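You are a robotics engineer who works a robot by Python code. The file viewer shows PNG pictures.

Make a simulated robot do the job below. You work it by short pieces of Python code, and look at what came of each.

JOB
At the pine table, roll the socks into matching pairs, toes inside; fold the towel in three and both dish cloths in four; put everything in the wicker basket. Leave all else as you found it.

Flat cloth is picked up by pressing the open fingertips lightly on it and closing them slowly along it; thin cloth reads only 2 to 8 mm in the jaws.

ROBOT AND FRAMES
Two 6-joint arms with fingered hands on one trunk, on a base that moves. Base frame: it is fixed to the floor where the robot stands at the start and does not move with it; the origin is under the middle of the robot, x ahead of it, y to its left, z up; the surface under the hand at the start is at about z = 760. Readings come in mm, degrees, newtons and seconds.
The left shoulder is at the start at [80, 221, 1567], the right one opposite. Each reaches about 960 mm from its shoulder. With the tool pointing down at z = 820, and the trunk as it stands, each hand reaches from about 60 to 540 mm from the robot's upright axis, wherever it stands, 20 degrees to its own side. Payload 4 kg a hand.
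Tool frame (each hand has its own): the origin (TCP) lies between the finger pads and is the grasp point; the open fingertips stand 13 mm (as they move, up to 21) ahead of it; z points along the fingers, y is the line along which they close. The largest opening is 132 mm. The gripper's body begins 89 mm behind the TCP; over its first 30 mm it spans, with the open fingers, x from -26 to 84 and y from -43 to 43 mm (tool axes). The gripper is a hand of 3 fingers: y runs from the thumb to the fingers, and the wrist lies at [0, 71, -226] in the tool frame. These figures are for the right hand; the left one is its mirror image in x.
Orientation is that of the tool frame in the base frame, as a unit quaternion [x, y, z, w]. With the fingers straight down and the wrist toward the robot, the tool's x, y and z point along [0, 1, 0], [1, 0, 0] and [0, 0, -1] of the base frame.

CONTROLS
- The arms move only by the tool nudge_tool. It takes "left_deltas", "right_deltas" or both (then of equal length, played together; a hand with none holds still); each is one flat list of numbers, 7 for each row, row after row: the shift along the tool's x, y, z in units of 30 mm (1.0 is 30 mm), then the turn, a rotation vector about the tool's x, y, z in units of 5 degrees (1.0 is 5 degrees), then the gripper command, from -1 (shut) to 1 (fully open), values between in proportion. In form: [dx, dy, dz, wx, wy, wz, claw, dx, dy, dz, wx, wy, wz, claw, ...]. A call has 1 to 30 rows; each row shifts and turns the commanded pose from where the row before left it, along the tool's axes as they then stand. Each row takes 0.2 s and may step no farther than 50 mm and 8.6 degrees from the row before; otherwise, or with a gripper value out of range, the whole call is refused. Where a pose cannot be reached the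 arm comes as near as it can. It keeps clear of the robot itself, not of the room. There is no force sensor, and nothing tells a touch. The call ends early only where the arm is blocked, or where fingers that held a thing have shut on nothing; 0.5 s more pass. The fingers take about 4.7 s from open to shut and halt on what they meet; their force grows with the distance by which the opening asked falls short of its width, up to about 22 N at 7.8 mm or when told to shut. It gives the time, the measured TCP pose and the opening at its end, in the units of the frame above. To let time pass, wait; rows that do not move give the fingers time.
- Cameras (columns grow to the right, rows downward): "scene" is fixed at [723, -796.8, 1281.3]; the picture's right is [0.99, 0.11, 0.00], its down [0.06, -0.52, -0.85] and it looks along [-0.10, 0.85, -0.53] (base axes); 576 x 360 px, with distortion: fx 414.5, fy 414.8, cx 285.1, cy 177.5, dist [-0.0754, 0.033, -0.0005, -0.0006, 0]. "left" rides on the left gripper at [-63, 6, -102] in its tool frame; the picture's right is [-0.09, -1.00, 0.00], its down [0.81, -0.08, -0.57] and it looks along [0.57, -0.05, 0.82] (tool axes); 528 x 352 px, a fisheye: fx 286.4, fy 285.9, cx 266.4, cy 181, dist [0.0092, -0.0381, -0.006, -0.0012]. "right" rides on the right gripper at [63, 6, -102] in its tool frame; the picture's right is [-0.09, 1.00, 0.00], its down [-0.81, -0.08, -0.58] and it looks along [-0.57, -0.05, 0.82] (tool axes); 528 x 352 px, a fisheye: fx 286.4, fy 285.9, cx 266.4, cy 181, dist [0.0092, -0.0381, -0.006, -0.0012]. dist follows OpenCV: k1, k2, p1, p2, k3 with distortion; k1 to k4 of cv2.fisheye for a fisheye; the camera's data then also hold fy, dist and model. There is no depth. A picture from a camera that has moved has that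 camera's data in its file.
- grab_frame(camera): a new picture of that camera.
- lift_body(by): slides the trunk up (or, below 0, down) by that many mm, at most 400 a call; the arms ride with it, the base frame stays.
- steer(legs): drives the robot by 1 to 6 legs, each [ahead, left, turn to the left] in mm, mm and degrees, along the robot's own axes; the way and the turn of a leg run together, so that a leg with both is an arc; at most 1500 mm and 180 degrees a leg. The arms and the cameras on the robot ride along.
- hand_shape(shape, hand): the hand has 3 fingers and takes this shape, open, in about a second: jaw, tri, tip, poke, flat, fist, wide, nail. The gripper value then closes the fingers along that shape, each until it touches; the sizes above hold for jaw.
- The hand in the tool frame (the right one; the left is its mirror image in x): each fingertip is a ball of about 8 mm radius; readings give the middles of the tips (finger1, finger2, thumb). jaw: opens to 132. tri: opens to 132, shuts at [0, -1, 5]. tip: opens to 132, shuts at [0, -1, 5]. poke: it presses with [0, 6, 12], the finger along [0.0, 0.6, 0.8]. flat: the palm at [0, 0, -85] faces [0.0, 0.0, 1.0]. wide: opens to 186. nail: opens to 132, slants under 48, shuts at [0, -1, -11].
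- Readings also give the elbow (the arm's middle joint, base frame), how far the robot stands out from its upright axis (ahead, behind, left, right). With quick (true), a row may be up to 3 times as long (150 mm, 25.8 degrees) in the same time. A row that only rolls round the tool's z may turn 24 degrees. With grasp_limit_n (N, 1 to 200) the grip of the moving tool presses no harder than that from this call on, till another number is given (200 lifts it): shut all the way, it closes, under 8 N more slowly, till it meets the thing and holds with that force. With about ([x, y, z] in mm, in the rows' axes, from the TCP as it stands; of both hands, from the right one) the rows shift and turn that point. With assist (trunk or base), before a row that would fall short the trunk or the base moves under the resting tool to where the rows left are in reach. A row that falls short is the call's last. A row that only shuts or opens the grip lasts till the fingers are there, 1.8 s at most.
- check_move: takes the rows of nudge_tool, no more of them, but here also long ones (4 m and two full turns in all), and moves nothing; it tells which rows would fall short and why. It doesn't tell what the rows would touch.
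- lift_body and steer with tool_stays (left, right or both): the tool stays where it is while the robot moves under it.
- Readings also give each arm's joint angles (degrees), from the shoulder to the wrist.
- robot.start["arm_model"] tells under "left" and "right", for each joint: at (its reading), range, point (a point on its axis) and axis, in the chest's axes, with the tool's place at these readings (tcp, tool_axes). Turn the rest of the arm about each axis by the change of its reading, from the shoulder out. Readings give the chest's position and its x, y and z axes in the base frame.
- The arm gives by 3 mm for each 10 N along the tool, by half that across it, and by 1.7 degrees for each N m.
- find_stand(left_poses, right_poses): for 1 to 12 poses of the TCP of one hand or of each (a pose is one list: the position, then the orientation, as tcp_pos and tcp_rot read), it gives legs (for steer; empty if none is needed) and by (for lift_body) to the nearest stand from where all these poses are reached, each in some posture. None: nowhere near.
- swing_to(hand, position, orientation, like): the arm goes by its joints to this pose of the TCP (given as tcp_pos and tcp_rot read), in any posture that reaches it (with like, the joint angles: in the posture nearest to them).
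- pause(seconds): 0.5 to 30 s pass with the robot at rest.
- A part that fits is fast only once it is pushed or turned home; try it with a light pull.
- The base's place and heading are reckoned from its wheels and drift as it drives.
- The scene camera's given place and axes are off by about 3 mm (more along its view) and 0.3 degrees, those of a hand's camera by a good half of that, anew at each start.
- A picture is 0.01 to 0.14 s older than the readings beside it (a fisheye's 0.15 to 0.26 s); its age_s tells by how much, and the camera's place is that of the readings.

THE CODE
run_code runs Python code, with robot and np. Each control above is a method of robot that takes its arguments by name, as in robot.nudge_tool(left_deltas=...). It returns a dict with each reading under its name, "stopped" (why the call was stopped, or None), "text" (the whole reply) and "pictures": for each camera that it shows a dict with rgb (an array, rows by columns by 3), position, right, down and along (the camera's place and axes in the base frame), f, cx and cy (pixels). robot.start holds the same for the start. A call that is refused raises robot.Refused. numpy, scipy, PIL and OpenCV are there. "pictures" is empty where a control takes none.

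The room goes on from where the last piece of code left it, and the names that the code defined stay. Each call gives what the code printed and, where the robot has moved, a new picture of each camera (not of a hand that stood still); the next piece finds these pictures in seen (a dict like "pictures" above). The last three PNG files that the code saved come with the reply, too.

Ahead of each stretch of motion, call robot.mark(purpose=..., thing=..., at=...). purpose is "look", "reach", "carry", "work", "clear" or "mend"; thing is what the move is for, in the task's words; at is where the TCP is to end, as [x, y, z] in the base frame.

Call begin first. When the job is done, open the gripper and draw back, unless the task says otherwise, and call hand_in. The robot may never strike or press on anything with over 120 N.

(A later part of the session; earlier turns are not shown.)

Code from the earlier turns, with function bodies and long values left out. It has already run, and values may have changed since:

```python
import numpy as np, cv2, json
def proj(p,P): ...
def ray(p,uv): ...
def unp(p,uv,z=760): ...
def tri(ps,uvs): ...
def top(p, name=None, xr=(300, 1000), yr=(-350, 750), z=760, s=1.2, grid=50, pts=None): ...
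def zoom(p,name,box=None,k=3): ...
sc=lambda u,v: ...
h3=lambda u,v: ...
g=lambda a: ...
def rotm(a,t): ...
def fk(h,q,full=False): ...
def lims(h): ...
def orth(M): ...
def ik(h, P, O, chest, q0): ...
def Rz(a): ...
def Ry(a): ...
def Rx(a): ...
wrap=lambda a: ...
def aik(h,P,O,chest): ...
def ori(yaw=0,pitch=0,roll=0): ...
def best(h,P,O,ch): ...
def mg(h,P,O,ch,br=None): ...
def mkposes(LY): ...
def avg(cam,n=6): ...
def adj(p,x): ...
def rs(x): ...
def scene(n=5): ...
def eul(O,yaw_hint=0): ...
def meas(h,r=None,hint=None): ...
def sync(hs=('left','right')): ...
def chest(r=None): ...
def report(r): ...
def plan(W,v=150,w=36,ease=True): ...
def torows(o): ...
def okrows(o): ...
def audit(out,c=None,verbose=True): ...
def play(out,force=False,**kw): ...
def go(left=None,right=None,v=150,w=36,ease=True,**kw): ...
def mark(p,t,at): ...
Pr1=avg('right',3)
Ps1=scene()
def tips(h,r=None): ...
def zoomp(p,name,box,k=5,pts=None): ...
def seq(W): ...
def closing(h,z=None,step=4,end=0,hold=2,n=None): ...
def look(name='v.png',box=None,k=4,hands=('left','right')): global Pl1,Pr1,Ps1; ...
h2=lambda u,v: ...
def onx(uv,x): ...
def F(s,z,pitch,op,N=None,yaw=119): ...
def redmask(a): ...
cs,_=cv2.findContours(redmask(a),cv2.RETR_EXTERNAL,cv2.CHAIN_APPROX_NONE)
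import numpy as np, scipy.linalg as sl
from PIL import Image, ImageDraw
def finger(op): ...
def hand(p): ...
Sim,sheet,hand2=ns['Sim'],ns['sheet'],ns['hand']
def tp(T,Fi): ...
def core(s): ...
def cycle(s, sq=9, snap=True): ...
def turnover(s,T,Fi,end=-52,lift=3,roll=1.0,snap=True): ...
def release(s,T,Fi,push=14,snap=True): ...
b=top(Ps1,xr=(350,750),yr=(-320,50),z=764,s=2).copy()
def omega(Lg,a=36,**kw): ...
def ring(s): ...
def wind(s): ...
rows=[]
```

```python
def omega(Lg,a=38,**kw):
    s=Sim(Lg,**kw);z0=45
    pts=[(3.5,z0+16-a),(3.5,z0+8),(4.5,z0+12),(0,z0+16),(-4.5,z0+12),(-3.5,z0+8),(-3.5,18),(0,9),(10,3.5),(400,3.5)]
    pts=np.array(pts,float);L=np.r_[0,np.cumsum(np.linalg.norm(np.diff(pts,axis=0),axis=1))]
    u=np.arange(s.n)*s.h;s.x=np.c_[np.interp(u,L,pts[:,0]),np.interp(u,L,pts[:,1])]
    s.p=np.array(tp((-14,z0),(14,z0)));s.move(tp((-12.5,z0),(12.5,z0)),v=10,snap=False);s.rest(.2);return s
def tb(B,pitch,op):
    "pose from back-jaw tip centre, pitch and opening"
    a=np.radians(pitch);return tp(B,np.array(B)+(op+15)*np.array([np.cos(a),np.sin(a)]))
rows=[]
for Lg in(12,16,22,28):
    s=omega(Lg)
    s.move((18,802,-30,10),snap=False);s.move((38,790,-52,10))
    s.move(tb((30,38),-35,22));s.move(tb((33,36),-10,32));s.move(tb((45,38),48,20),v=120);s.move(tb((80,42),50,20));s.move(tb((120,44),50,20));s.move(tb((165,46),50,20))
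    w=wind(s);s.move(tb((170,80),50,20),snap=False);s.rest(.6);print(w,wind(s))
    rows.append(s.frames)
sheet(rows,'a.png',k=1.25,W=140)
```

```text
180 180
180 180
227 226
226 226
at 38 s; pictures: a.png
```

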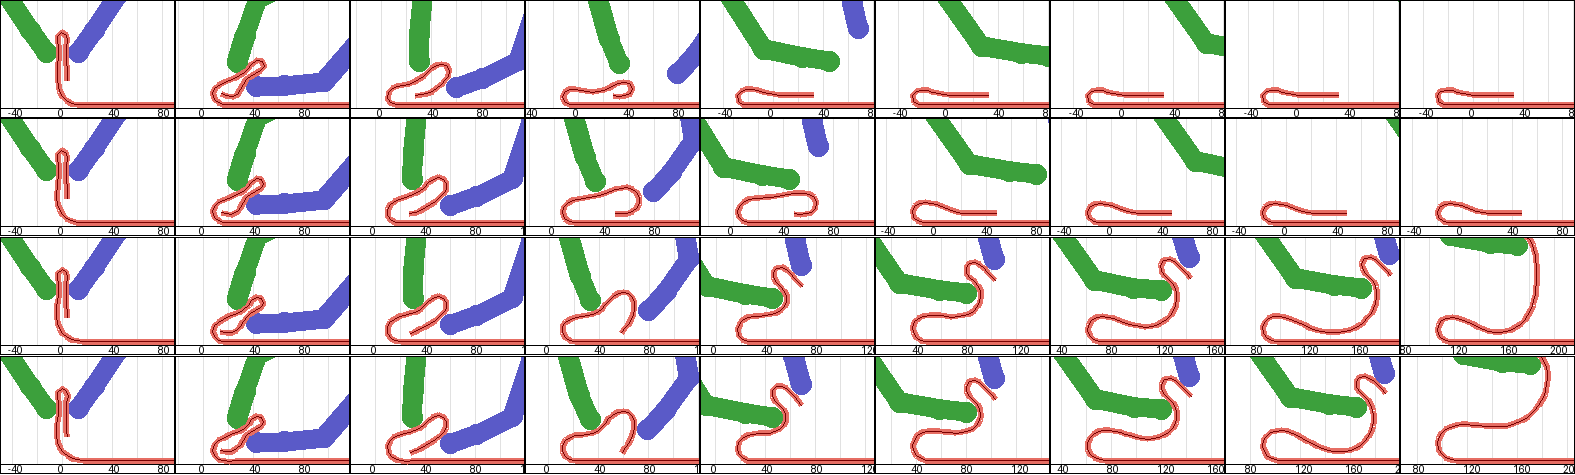

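```python
rows=[]
for Lg in(12,16,22,28):
    s=omega(Lg,a=42)
    s.move((18,802,-30,10),snap=False);s.move((36,790,-52,10))
    s.move(tb((26,26),-22,12),v=40);s.move(tb((26,25),-5,38));s.move(tb((30,29),48,30),v=120);s.move(tb((55,35),50,30));s.move(tb((90,38),50,30));s.move(tb((130,42),50,30))
    w=wind(s);s.move(tb((135,80),50,30),snap=False);s.rest(.6);print(w,wind(s))
    rows.append(s.frames)
sheet(rows,'a.png',k=1.25,W=140)
```

```text
321 180
335 180
360 195
544 31
at 38 s; pictures: a.png
```

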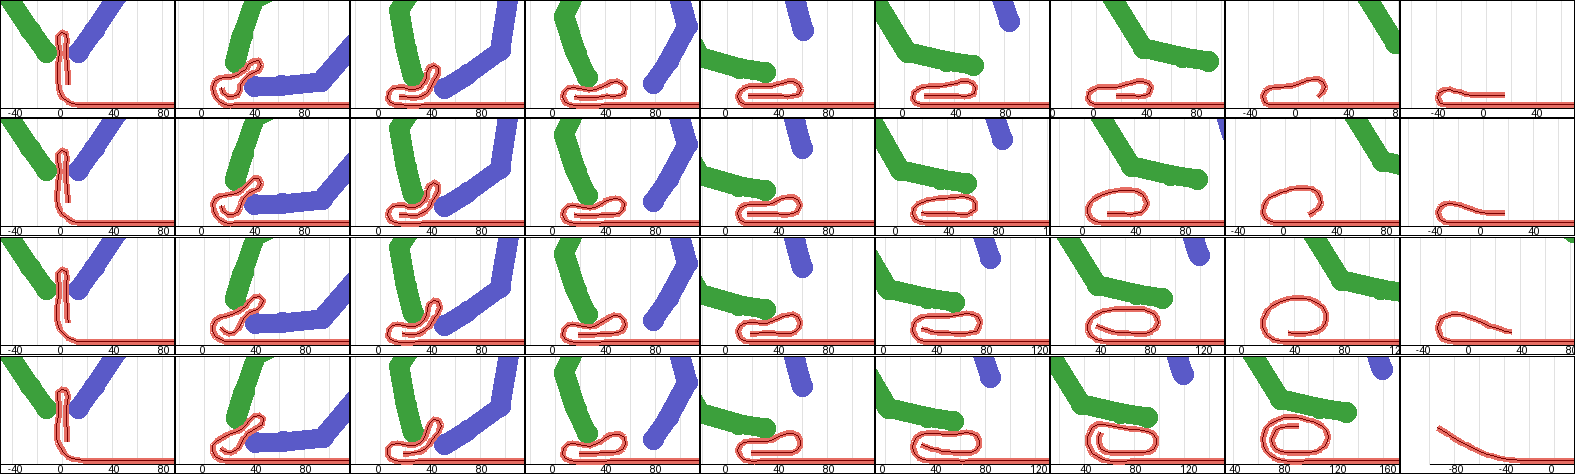

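```python
mark('reach','purple sock',(651,-98,772))
r=go(left=[(450,120,835,86,0,0,36),(445,39,795,86,0,0,36),(445,39,773,86,0,0,36)],right=[(632,-140,822,119,-14,0,34),(651,-98,797,119,0,0,36),(651,-98,773,119,0,0,36)],v=[200,160,70])
look(box=(150,130,340,300),k=6)
```

```text
left rows 11 min margin 2.4 at 0 max joint step 8.7 end q [-36. -12. 101.  36. -69. 115.]
right rows 11 min margin 30.9 at 7 max joint step 6.1 end q [-16.   7.  80. -40. -80. -98.]
t 40.6 stopped: None
left [445.3  37.7 775.6  85.9  -0.1  -0.1] err [ 0.3 -1.3  2.6 -0.1 -0.1 -0.1] open 36.1 tips [[-11.5, 25.6, 5.5], [11.9, 25.7, 5.4], [0.0, -27.4, 3.4]] q [-37, -12, 0, 102, 36, -69, 116]
right [651.5 -97.3 775.5 119.    0.1  -0.1] err [ 0.5  0.7  2.5 -0.   0.1 -0.1] open 35.6 tips [[12.2, 26.0, 4.9], [-12.6, 25.3, 5.1], [-0.4, -26.3, 4.2]] q [-16, 7, 0, 81, -39, -80, -99]
at 41 s; pictures: scene, right, left, s_v.png, l_v.png, r_v.png
```

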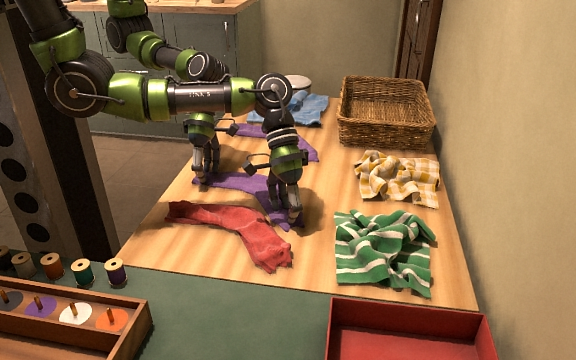

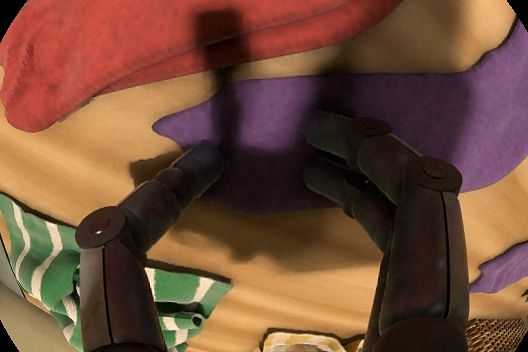

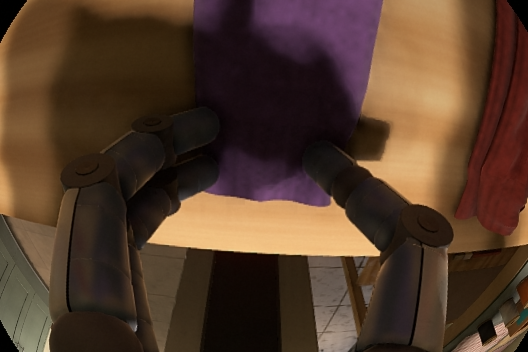

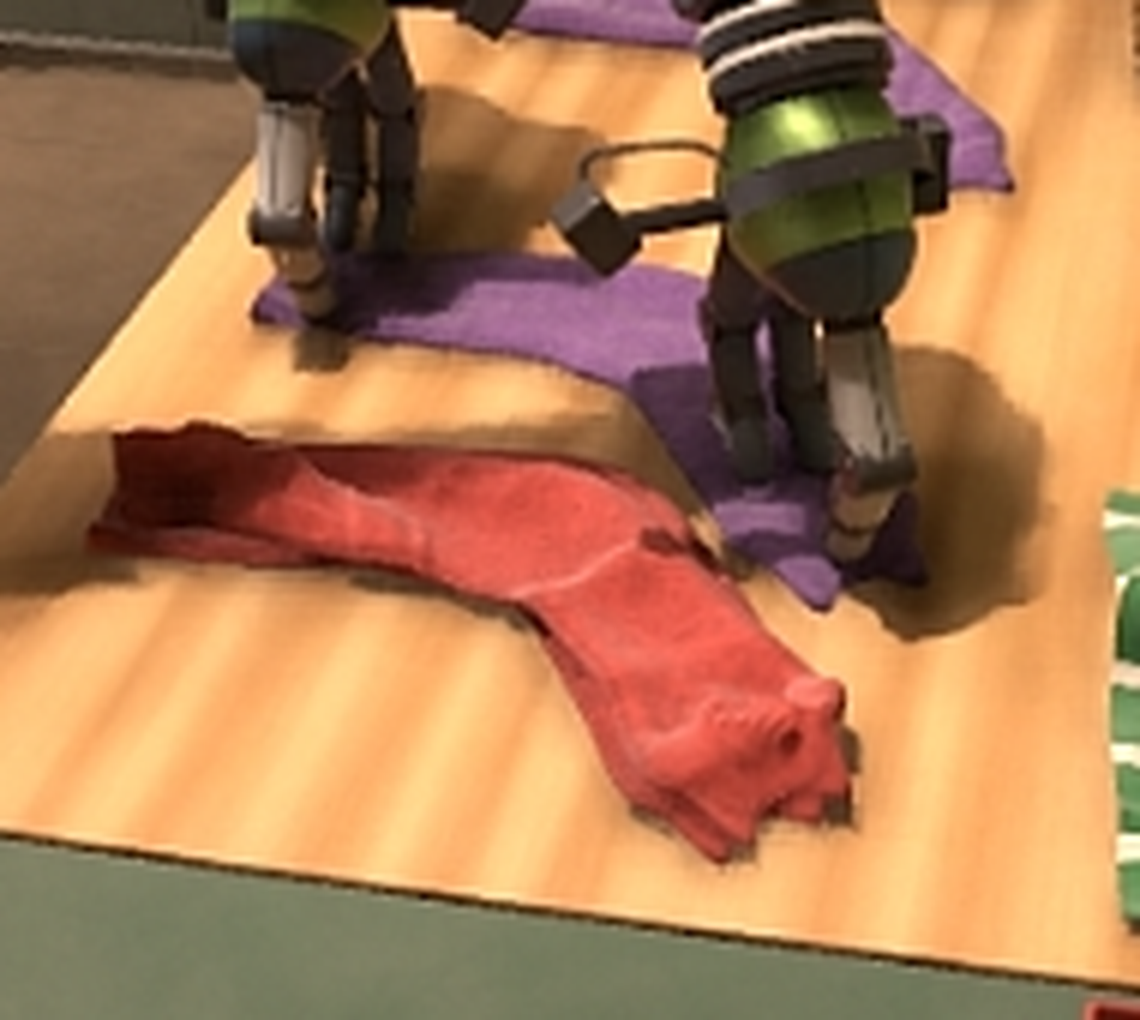

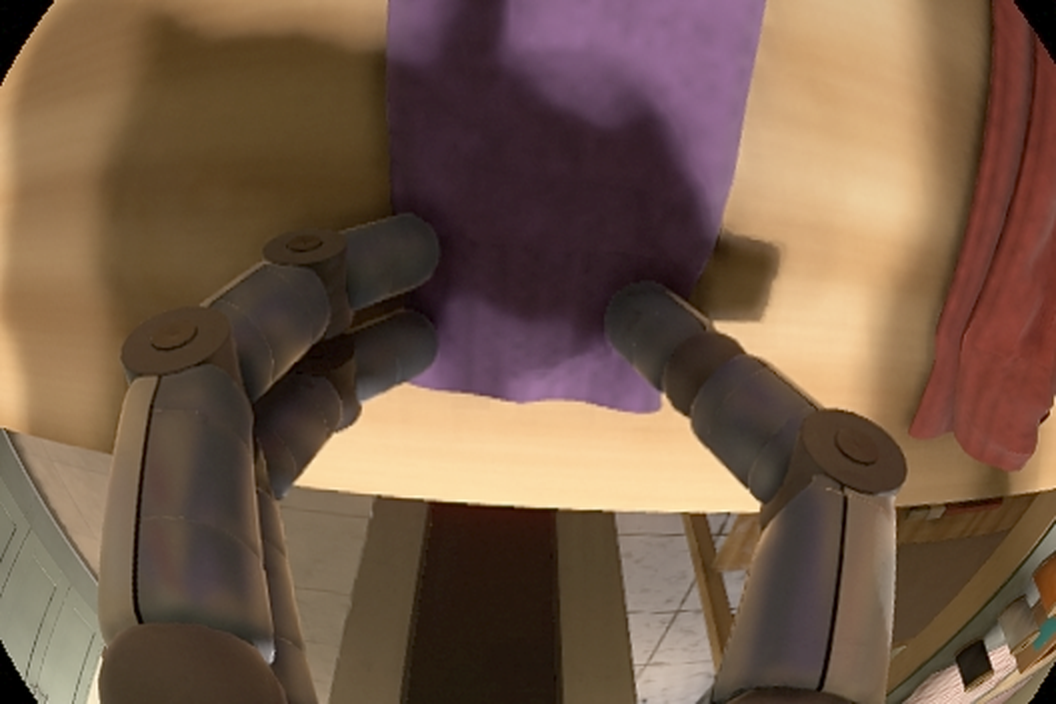

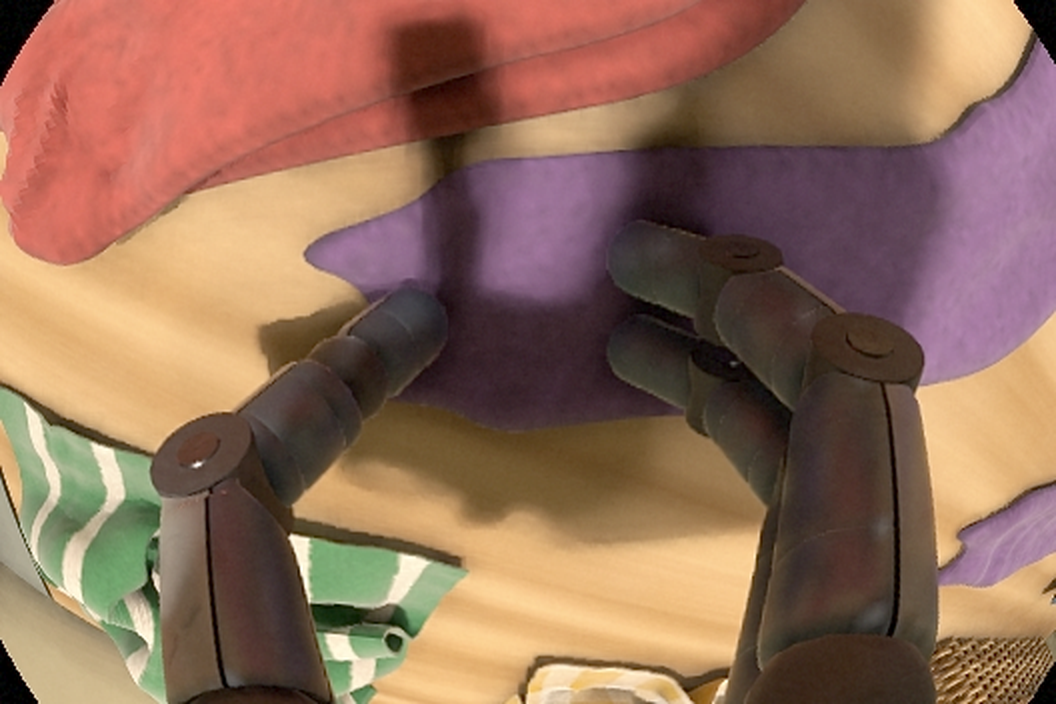

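```python
r=play(seq({h:closing(h,None,step=4.5) for h in('left','right')}),grasp_limit_n=10)
mark('carry','purple sock',(670,174,778))
r=go(left=[(448,60,835,86,0,0,0),(462,250,850,86,0,0,0),(470,328,825,86,0,0,0)],right=[(653,-77,835,119,0,0,0),(667,112,850,119,0,0,0),(676,188,825,119,0,0,0)],v=[140,200,150])
look(box=(190,70,350,190),k=7)
```

```text
left rows 10 min margin 46.0 at 0 max joint step 0.0 end q [-36. -12. 101.  36. -69. 115.]
right rows 10 min margin 35.3 at 0 max joint step 0.0 end q [-16.   7.  80. -40. -80. -98.]
t 43.2 stopped: None
left [445.3  37.9 773.6  85.9  -0.    0.1] err [ 0.3 -1.1  0.6 -0.1 -0.   0.1] open 9.1 tips [[-11.7, 8.1, 3.5], [11.6, 8.6, 3.9], [-0.2, -8.3, 0.8]] q [-37, -12, 0, 101, 36, -69, 116]
right [651.6 -96.6 773.6 119.    0.1  -0.1] err [ 0.6  1.4  0.6 -0.   0.1 -0.1] open 9.4 tips [[12.0, 8.3, 2.7], [-12.2, 9.3, 2.9], [-0.4, -7.3, 0.6]] q [-16, 7, 0, 81, -39, -80, -98]
left rows 11 min margin 2.6 at 11 max joint step 10.3 end q [  22.  -14.  111.   39. -112.   74.]
right rows 11 min margin 17.2 at 8 max joint step 10.4 end q [-43.  38.  41. -39. -91. -73.]
t 46.2 stopped: None
left [470.8 327.7 825.1  85.8  -0.1   0.1] err [ 0.8 -0.3  0.1 -0.2 -0.1  0.1] open 3.9 tips [[-12.3, 8.0, 4.9], [12.3, 8.7, 4.3], [0.2, -7.8, 2.2]] q [22, -14, 0, 112, 38, -113, 74]
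right [675.2 189.5 824.2 119.    0.1   0.1] err [-0.8  1.5 -0.8 -0.   0.1  0.1] open 5.7 tips [[12.6, 8.5, 4.5], [-12.0, 8.3, 4.2], [0.1, -7.1, 1.4]] q [-43, 38, 0, 43, -38, -92, -73]
at 46 s; pictures: scene, right, left, s_v.png, l_v.png, r_v.png
```

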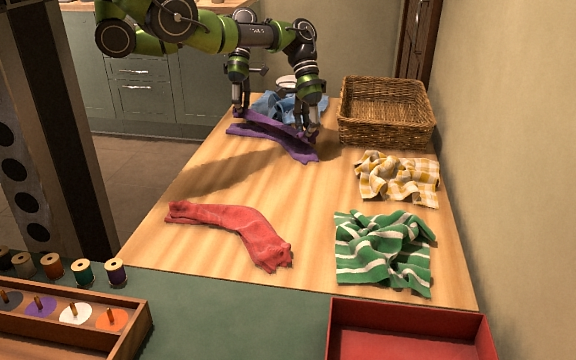

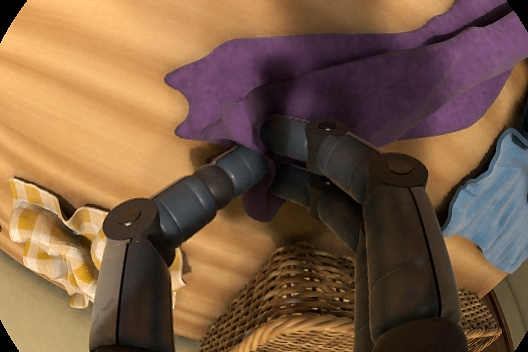

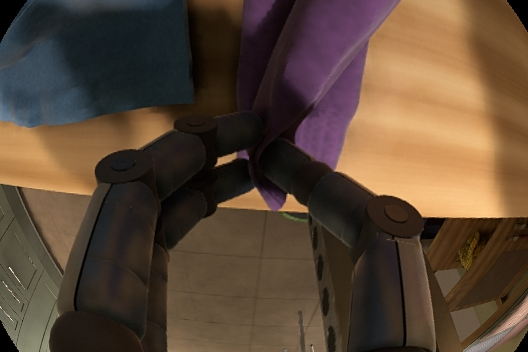

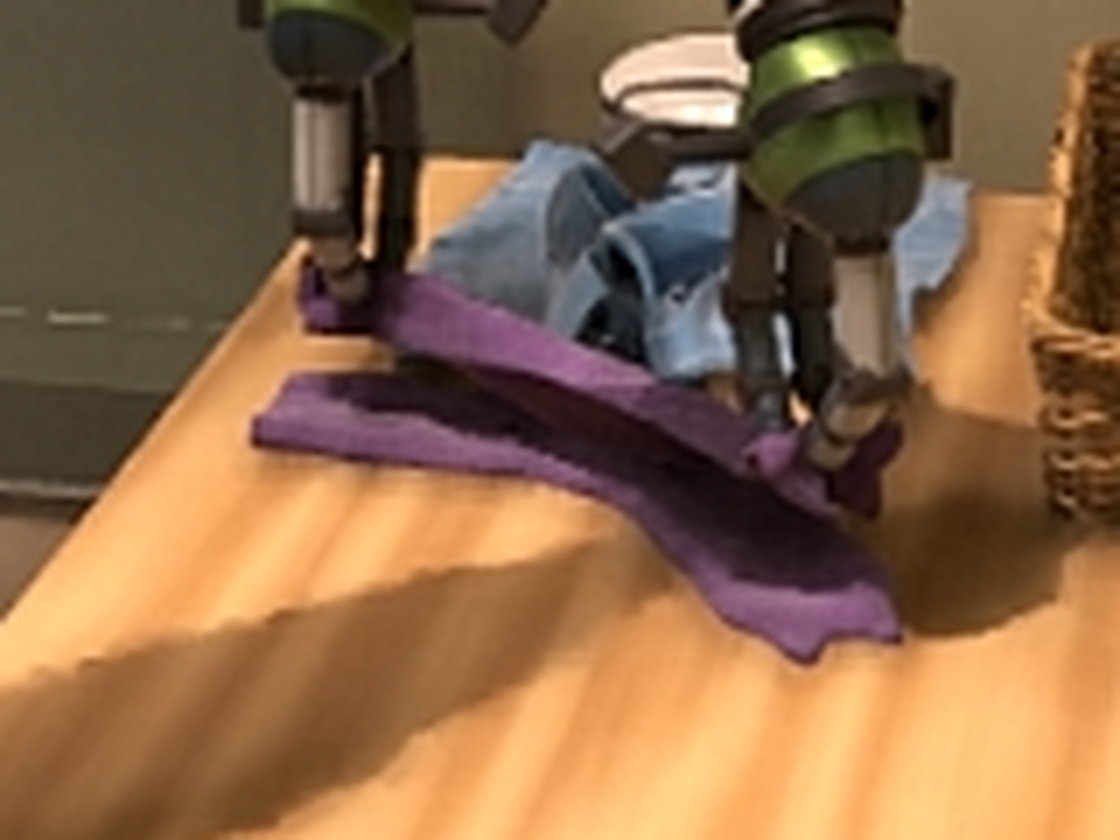

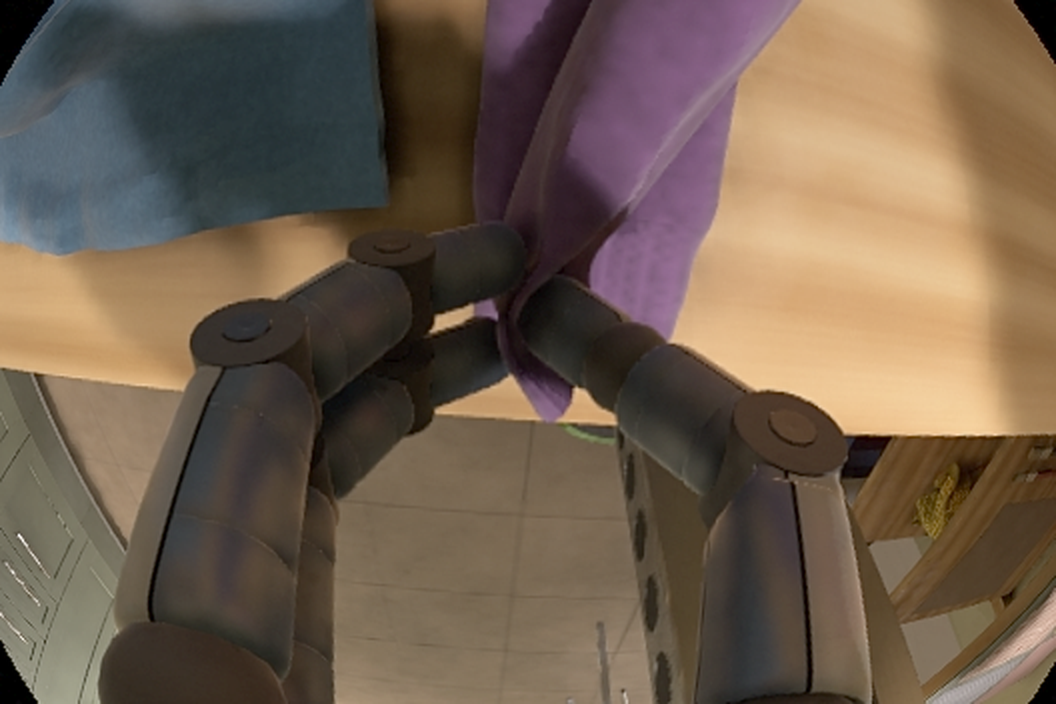

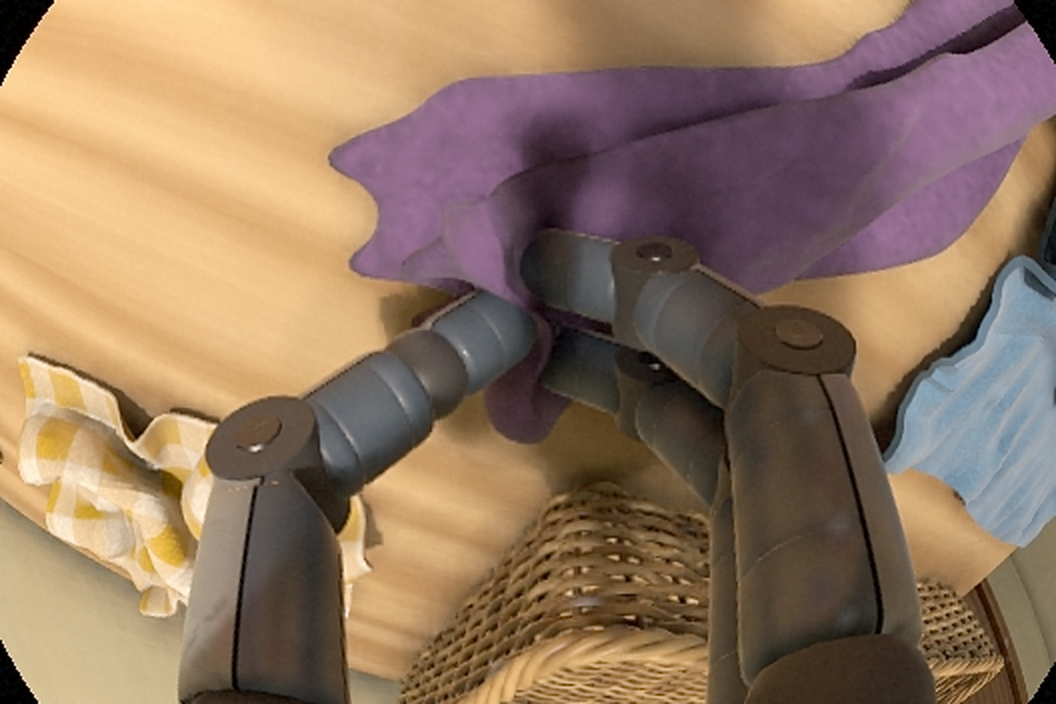

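```python
print(unp(Pr1,[h2(330,158),h2(378,212),h2(350,266)],761))
r=go(left=[(468,324,800,86,0,0,0),(463,315,777,86,0,0,0)],right=[(674,183,800,119,0,0,0),(669,173,777,119,0,0,0)],v=90)
mark('clear','purple socks',(669,173,800))
r=play(seq({h:closing(h,end=40,step=5,hold=1) for h in('left','right')}))
mark('reach','red socks',(640,-222,800))
o=plan({'left':[(463,315,805,86,0,0,44),(495,275,850,115,0,0,70),(520,235,870,145,0,0,90),(525,225,870,155,0,0,95)],
        'right':[(669,173,805,119,0,0,40),(662,60,835,119,0,0,36),(645,-170,835,119,0,0,32),(640,-222,812,119,0,0,32)]},v=[90,200,220,120])
r=play(o)
look(box=(190,190,330,290),k=9)
```

```text
[[678.  124.4 761. ]
 [689.7 144.1 761. ]
 [711.2 140.4 761. ]]
left rows 4 min margin 2.6 at 0 max joint step 2.6 end q [  20.  -16.  105.   37. -105.   70.]
right rows 4 min margin 19.9 at 4 max joint step 4.2 end q [-42.  39.  32. -39. -84. -68.]
t 47.5 stopped: None
left [464.1 314.8 777.5  85.8  -0.1   0.1] err [ 1.1 -0.2  0.5 -0.2 -0.1  0.1] open 3.9 tips [[-11.9, 7.9, 3.7], [12.3, 8.7, 4.3], [0.2, -7.8, 2.2]] q [20, -16, 0, 105, 37, -105, 70]
right [669.1 175.2 777.  119.    0.1  -0. ] err [ 0.1  2.2  0.  -0.   0.1 -0. ] open 6.0 tips [[12.6, 8.5, 4.5], [-12.0, 8.3, 4.2], [0.1, -7.1, 1.4]] q [-42, 38, 0, 33, -39, -84, -68]
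left rows 9 min margin 10.4 at 0 max joint step 0.0 end q [  20.  -16.  105.   37. -105.   70.]
right rows 9 min margin 19.9 at 0 max joint step 0.0 end q [-42.  39.  32. -39. -84. -68.]
t 50.5 stopped: None
left [463.8 314.3 777.6  85.9  -0.2   0.1] err [ 0.8 -0.7  0.6 -0.1 -0.2  0.1] open 41.6 tips [[-11.6, 28.4, 4.5], [11.7, 27.4, 5.6], [-0.7, -31.6, 3.5]] q [20, -16, 0, 105, 37, -105, 70]
right [669.2 175.3 778.1 119.    0.4   0. ] err [ 0.2  2.3  1.1 -0.   0.4  0. ] open 41.9 tips [[12.1, 31.0, 6.4], [-12.8, 31.6, 6.1], [-0.7, -28.4, 4.4]] q [-42, 38, 0, 34, -39, -84, -68]
left rows 16 min margin 6.5 at 3 max joint step 8.1 end q [ -8. -19. 123.  12. -65. 161.]
right rows 16 min margin 19.2 at 7 max joint step 7.1 end q [   1.    2.   93.  -35.  -75. -117.]
t 55.0 stopped: None
left [525.2 223.9 869.5 154.7  -0.1  -0.2] err [ 0.2 -1.1 -0.5 -0.3 -0.1 -0.2] open 95.7 tips [[-11.9, 54.9, 5.3], [11.9, 55.1, 5.3], [-0.4, -57.0, 4.2]] q [-8, -19, 0, 123, 12, -66, 161]
right [ 640.3 -221.5  810.8  119.    -0.     0. ] err [ 0.3  0.5 -1.2 -0.  -0.   0. ] open 33.0 tips [[11.0, 22.9, 5.0], [-12.2, 24.8, 4.8], [0.1, -25.7, 4.4]] q [1, 2, 0, 93, -35, -76, -117]
at 55 s; pictures: scene, right, left, s_v.png, l_v.png, r_v.png
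```

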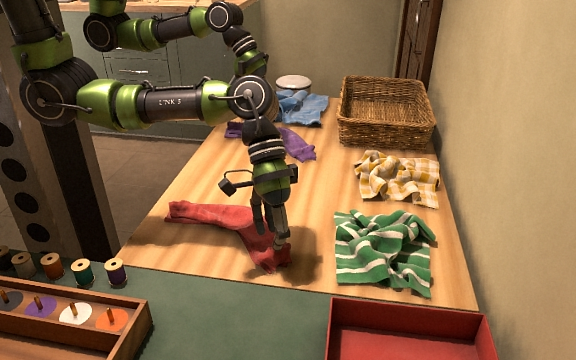

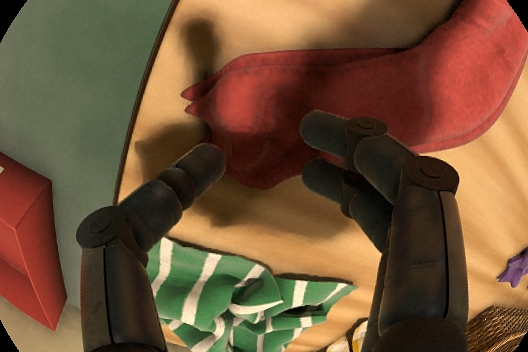

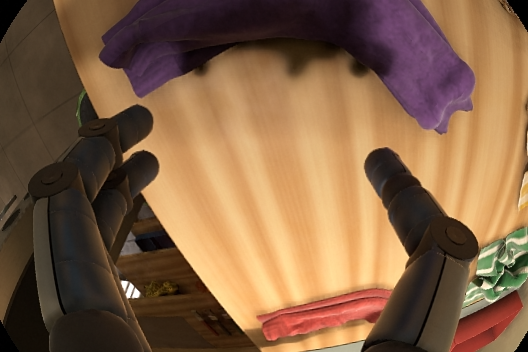

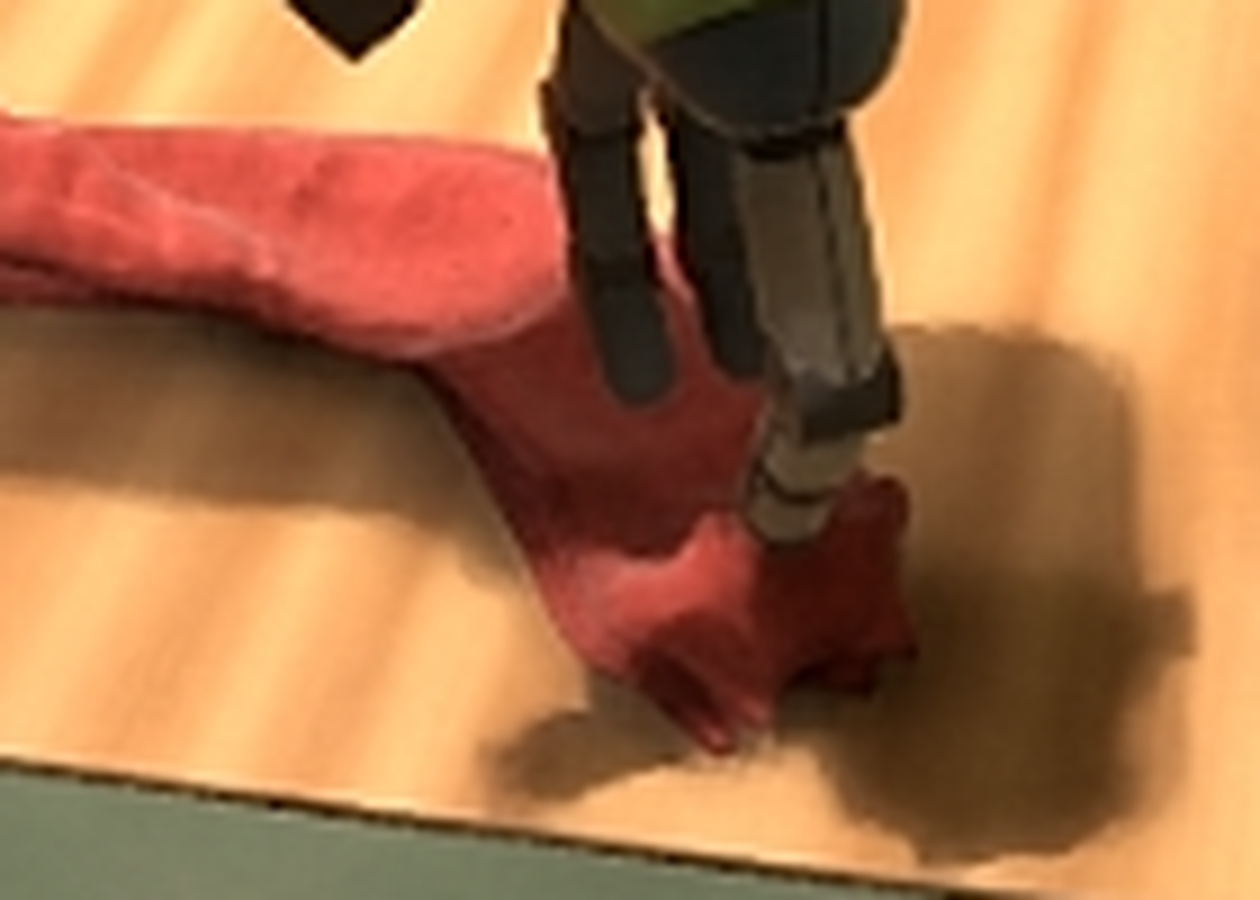

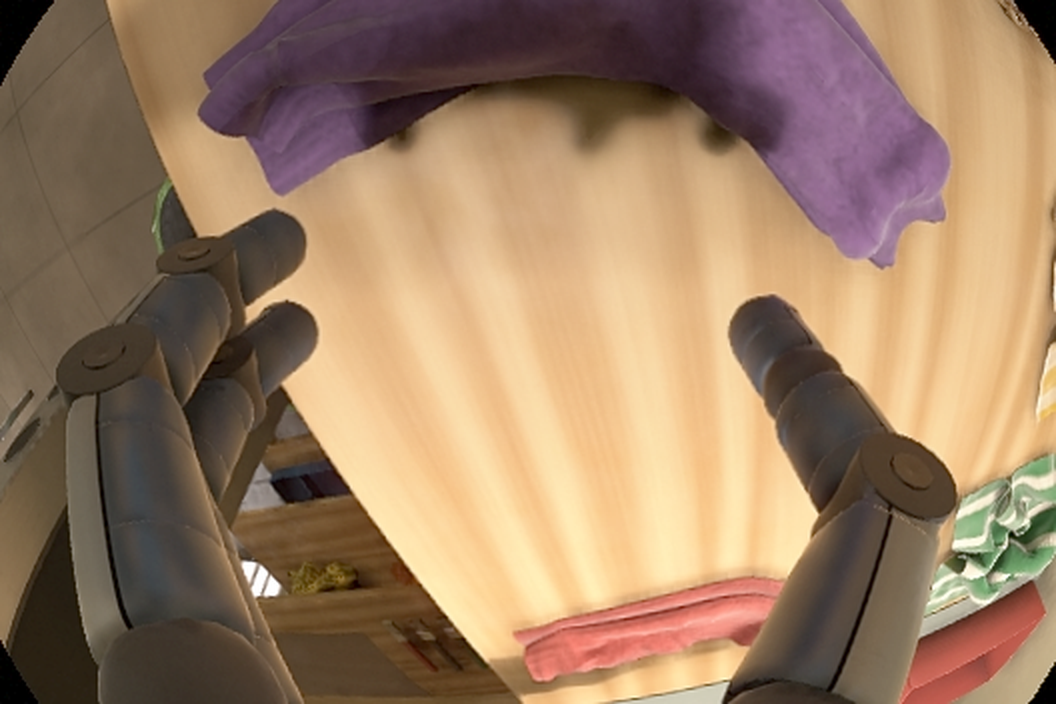

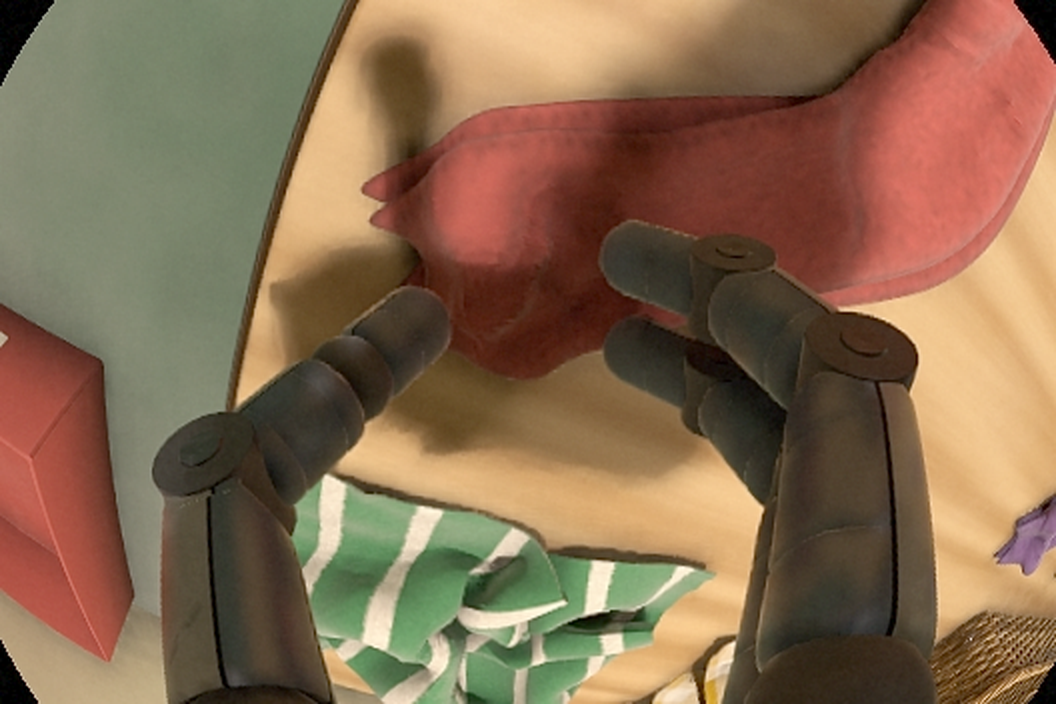

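```python
top(Pr1,'a.png',xr=(540,740),yr=(-300,-100),z=768,s=4,grid=20)
s9=lambda u,v:np.array([190+(u+.5)/9-.5,190+(v+.5)/9-.5])
print(tri([Ps1,Pr1],[s9(725,755),h2(361,190)]),tri([Ps1,Pr1],[s9(765,735),h2(370,220)]),tri([Ps1,Pr1],[s9(888,478),h2(522,378)]))
```

```text
(array([ 642.7, -272.2,  761.8]), [array([ 0.7, -0.3]), array([-0.2, -2.2])]) (array([ 650., -267.,  763.]), [array([ 0.7, -0.4]), array([-0.2, -2.3])]) (array([ 668.4, -212.5,  784.9]), [array([ 0.6, -0.7]), array([-0.8, -2.9])])
at 55 s; pictures: a.png
```

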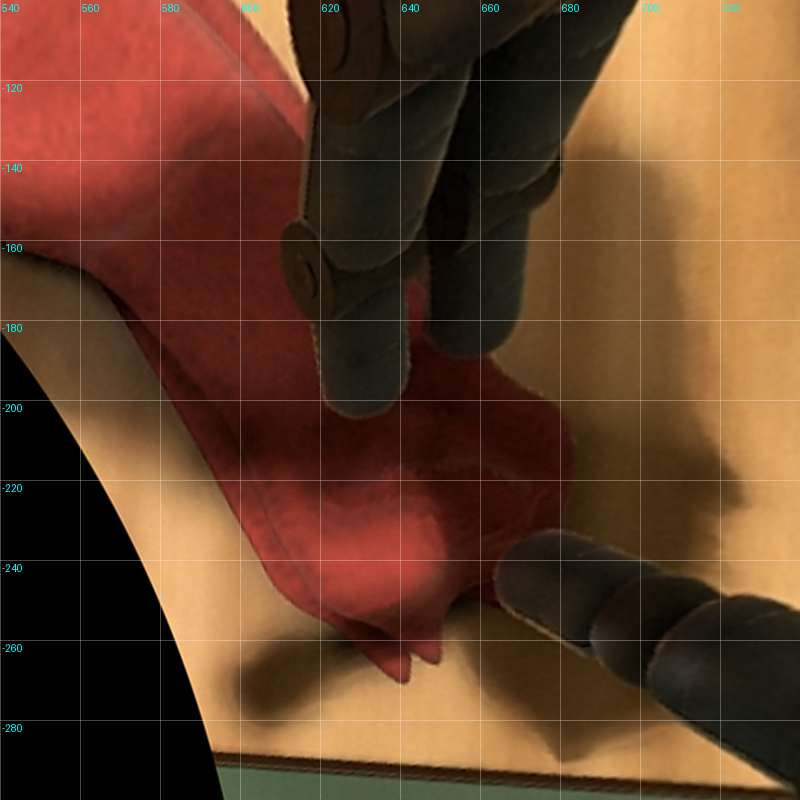

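```python
mark('reach','red socks',(636,-215,774))
r=go(right=[(636,-215,790,119,0,0,31),(636,-215,774,119,0,0,31)],v=[100,60])
r=play(seq({'right':closing('right',772.5,step=4.5)}),grasp_limit_n=14)
mark('carry','red socks',(600,-120,1090))
r=go(right=[(632,-205,830,121,0,0,0)],v=110)
look(box=(170,150,330,290),k=7,hands=('right',))
```

```text
right rows 4 min margin 39.6 at 0 max joint step 2.2 end q [  -0.    2.   87.  -37.  -71. -112.]
t 56.1 stopped: None
left [524.2 224.5 869.6 154.7  -0.1  -0.2] err [-0.8 -0.5 -0.4 -0.3 -0.1 -0.2] open 95.7 tips [[-11.9, 54.9, 5.3], [11.9, 55.1, 5.3], [-0.4, -57.0, 4.2]] q [-8, -19, 0, 123, 12, -65, 161]
right [ 636.3 -214.6  777.1  119.    -0.1   -0.1] err [ 0.3  0.4  3.1 -0.  -0.1 -0.1] open 32.2 tips [[11.9, 22.1, 4.2], [-12.2, 24.8, 4.8], [-0.1, -23.7, 3.9]] q [0, 2, 0, 88, -36, -71, -112]
right rows 10 min margin 44.2 at 0 max joint step 0.3 end q [  -0.    2.   86.  -37.  -71. -112.]
t 58.6 stopped: None
left [524.8 224.4 869.6 154.7  -0.1  -0.2] err [-0.2 -0.6 -0.4 -0.3 -0.1 -0.2] open 95.7 tips [[-11.9, 54.9, 5.3], [11.9, 55.1, 5.3], [-0.4, -57.0, 4.2]] q [-8, -19, 0, 123, 12, -66, 161]
right [ 637.4 -214.   774.6  119.    -0.1   -0.2] err [ 1.4  1.   2.1 -0.  -0.1 -0.2] open 12.5 tips [[11.5, 8.1, 3.7], [-11.4, 9.0, 2.9], [-0.8, -7.7, -0.4]] q [0, 2, 0, 87, -36, -71, -112]
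right rows 4 min margin 36.8 at 4 max joint step 3.8 end q [  -1.    1.   97.  -35.  -78. -118.]
t 59.9 stopped: None
left [525.2 224.  869.6 154.7  -0.1  -0.2] err [ 0.2 -1.  -0.4 -0.3 -0.1 -0.2] open 95.7 tips [[-11.9, 54.9, 5.3], [11.9, 55.1, 5.3], [-0.4, -57.0, 4.2]] q [-8, -19, 0, 123, 12, -66, 161]
right [ 632.6 -204.7  829.1  120.9   -0.    -0.1] err [ 0.6  0.3 -0.9 -0.1 -0.  -0.1] open 11.4 tips [[11.5, 8.1, 3.7], [-11.5, 7.1, 2.9], [0.2, -6.5, 0.4]] q [-1, 0, 0, 98, -35, -78, -118]
at 60 s; pictures: scene, right, s_v.png, r_v.png
```

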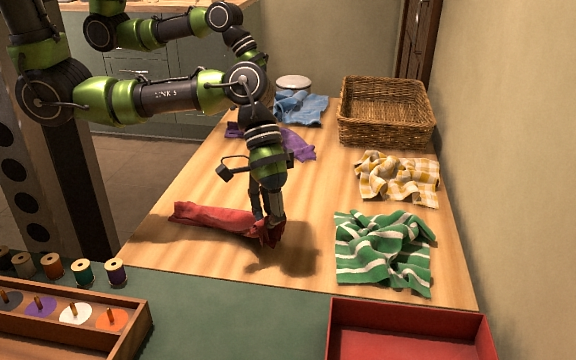

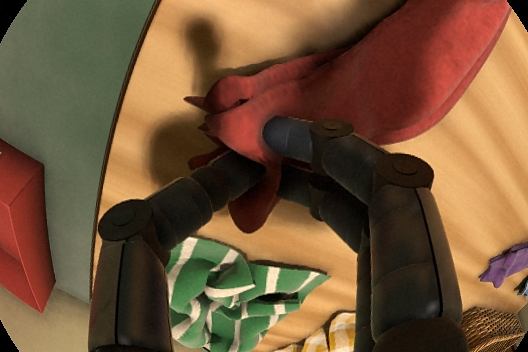

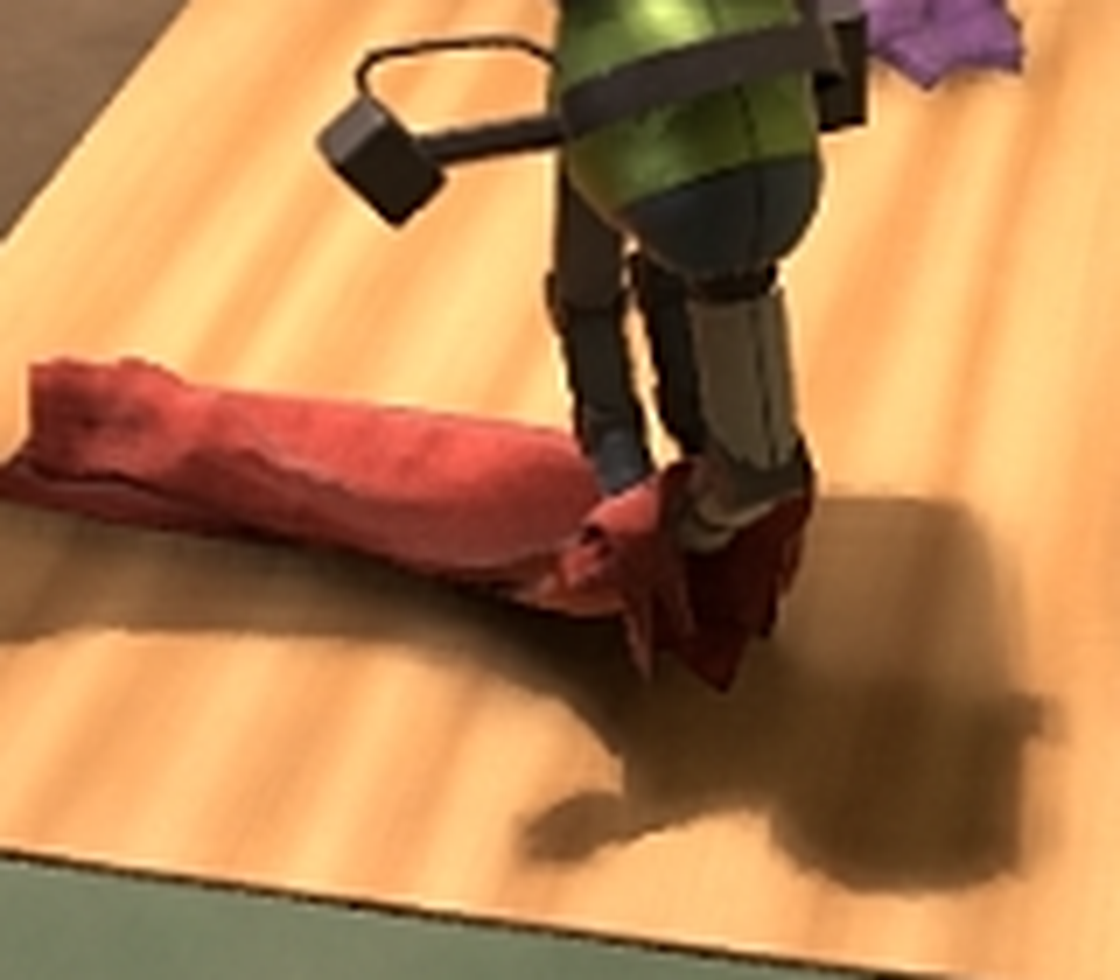

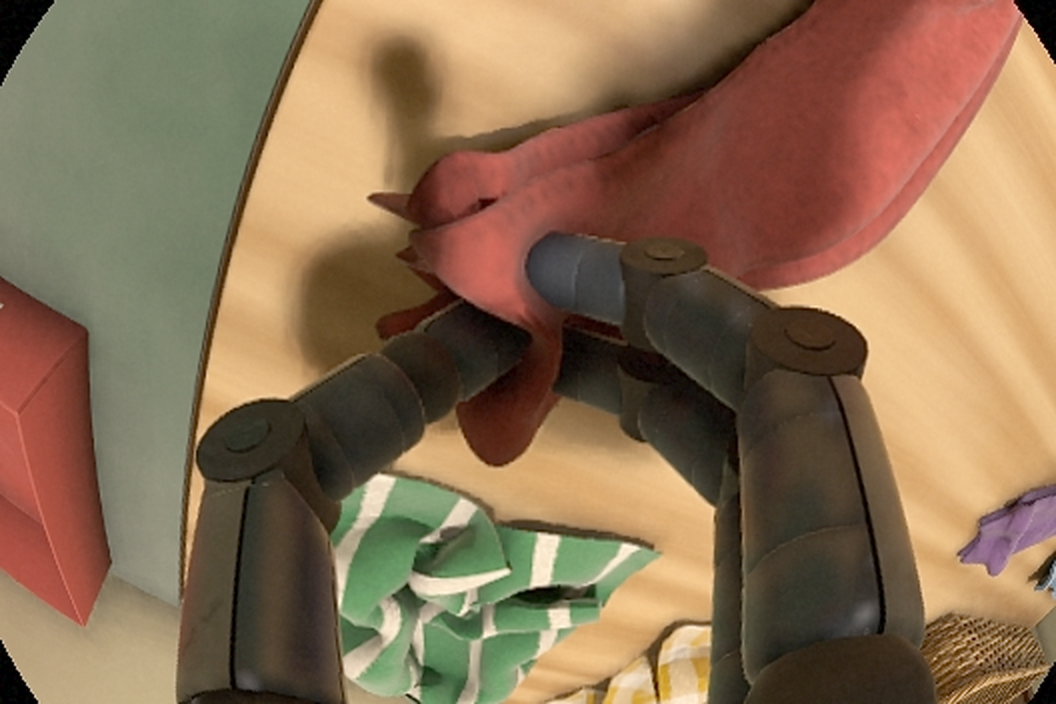

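```python
o=plan({'right':[(595,-165,940,140,0,0,0),(590,-135,1040,160,0,0,0),(610,-125,1075,165,0,0,0)]},v=[170,150,110])
r=play(o)
look(box=(150,20,350,290),k=4,hands=('right','left'))
```

```text
right rows 10 min margin 6.4 at 10 max joint step 7.4 end q [  -8.    9.  133.  -15. -104. -166.]
t 62.4 stopped: None
left [525.  224.1 869.7 154.7  -0.1  -0.4] err [ 0.  -0.9 -0.3 -0.3 -0.1 -0.4] open 95.7 tips [[-11.9, 54.9, 5.3], [11.9, 55.1, 5.3], [-0.4, -57.0, 4.2]] q [-8, -20, 0, 123, 12, -65, 161]
right [ 610.3 -124.8 1074.3  165.2    0.3    0. ] err [ 0.3  0.2 -0.7  0.2  0.3  0. ] open 9.9 tips [[11.6, 8.6, 3.0], [-11.5, 7.1, 2.9], [-0.3, -7.2, 0.6]] q [-8, 9, 0, 133, -15, -105, -166]
at 64 s; pictures: scene, right, s_v.png, r_v.png, l_v.png
```

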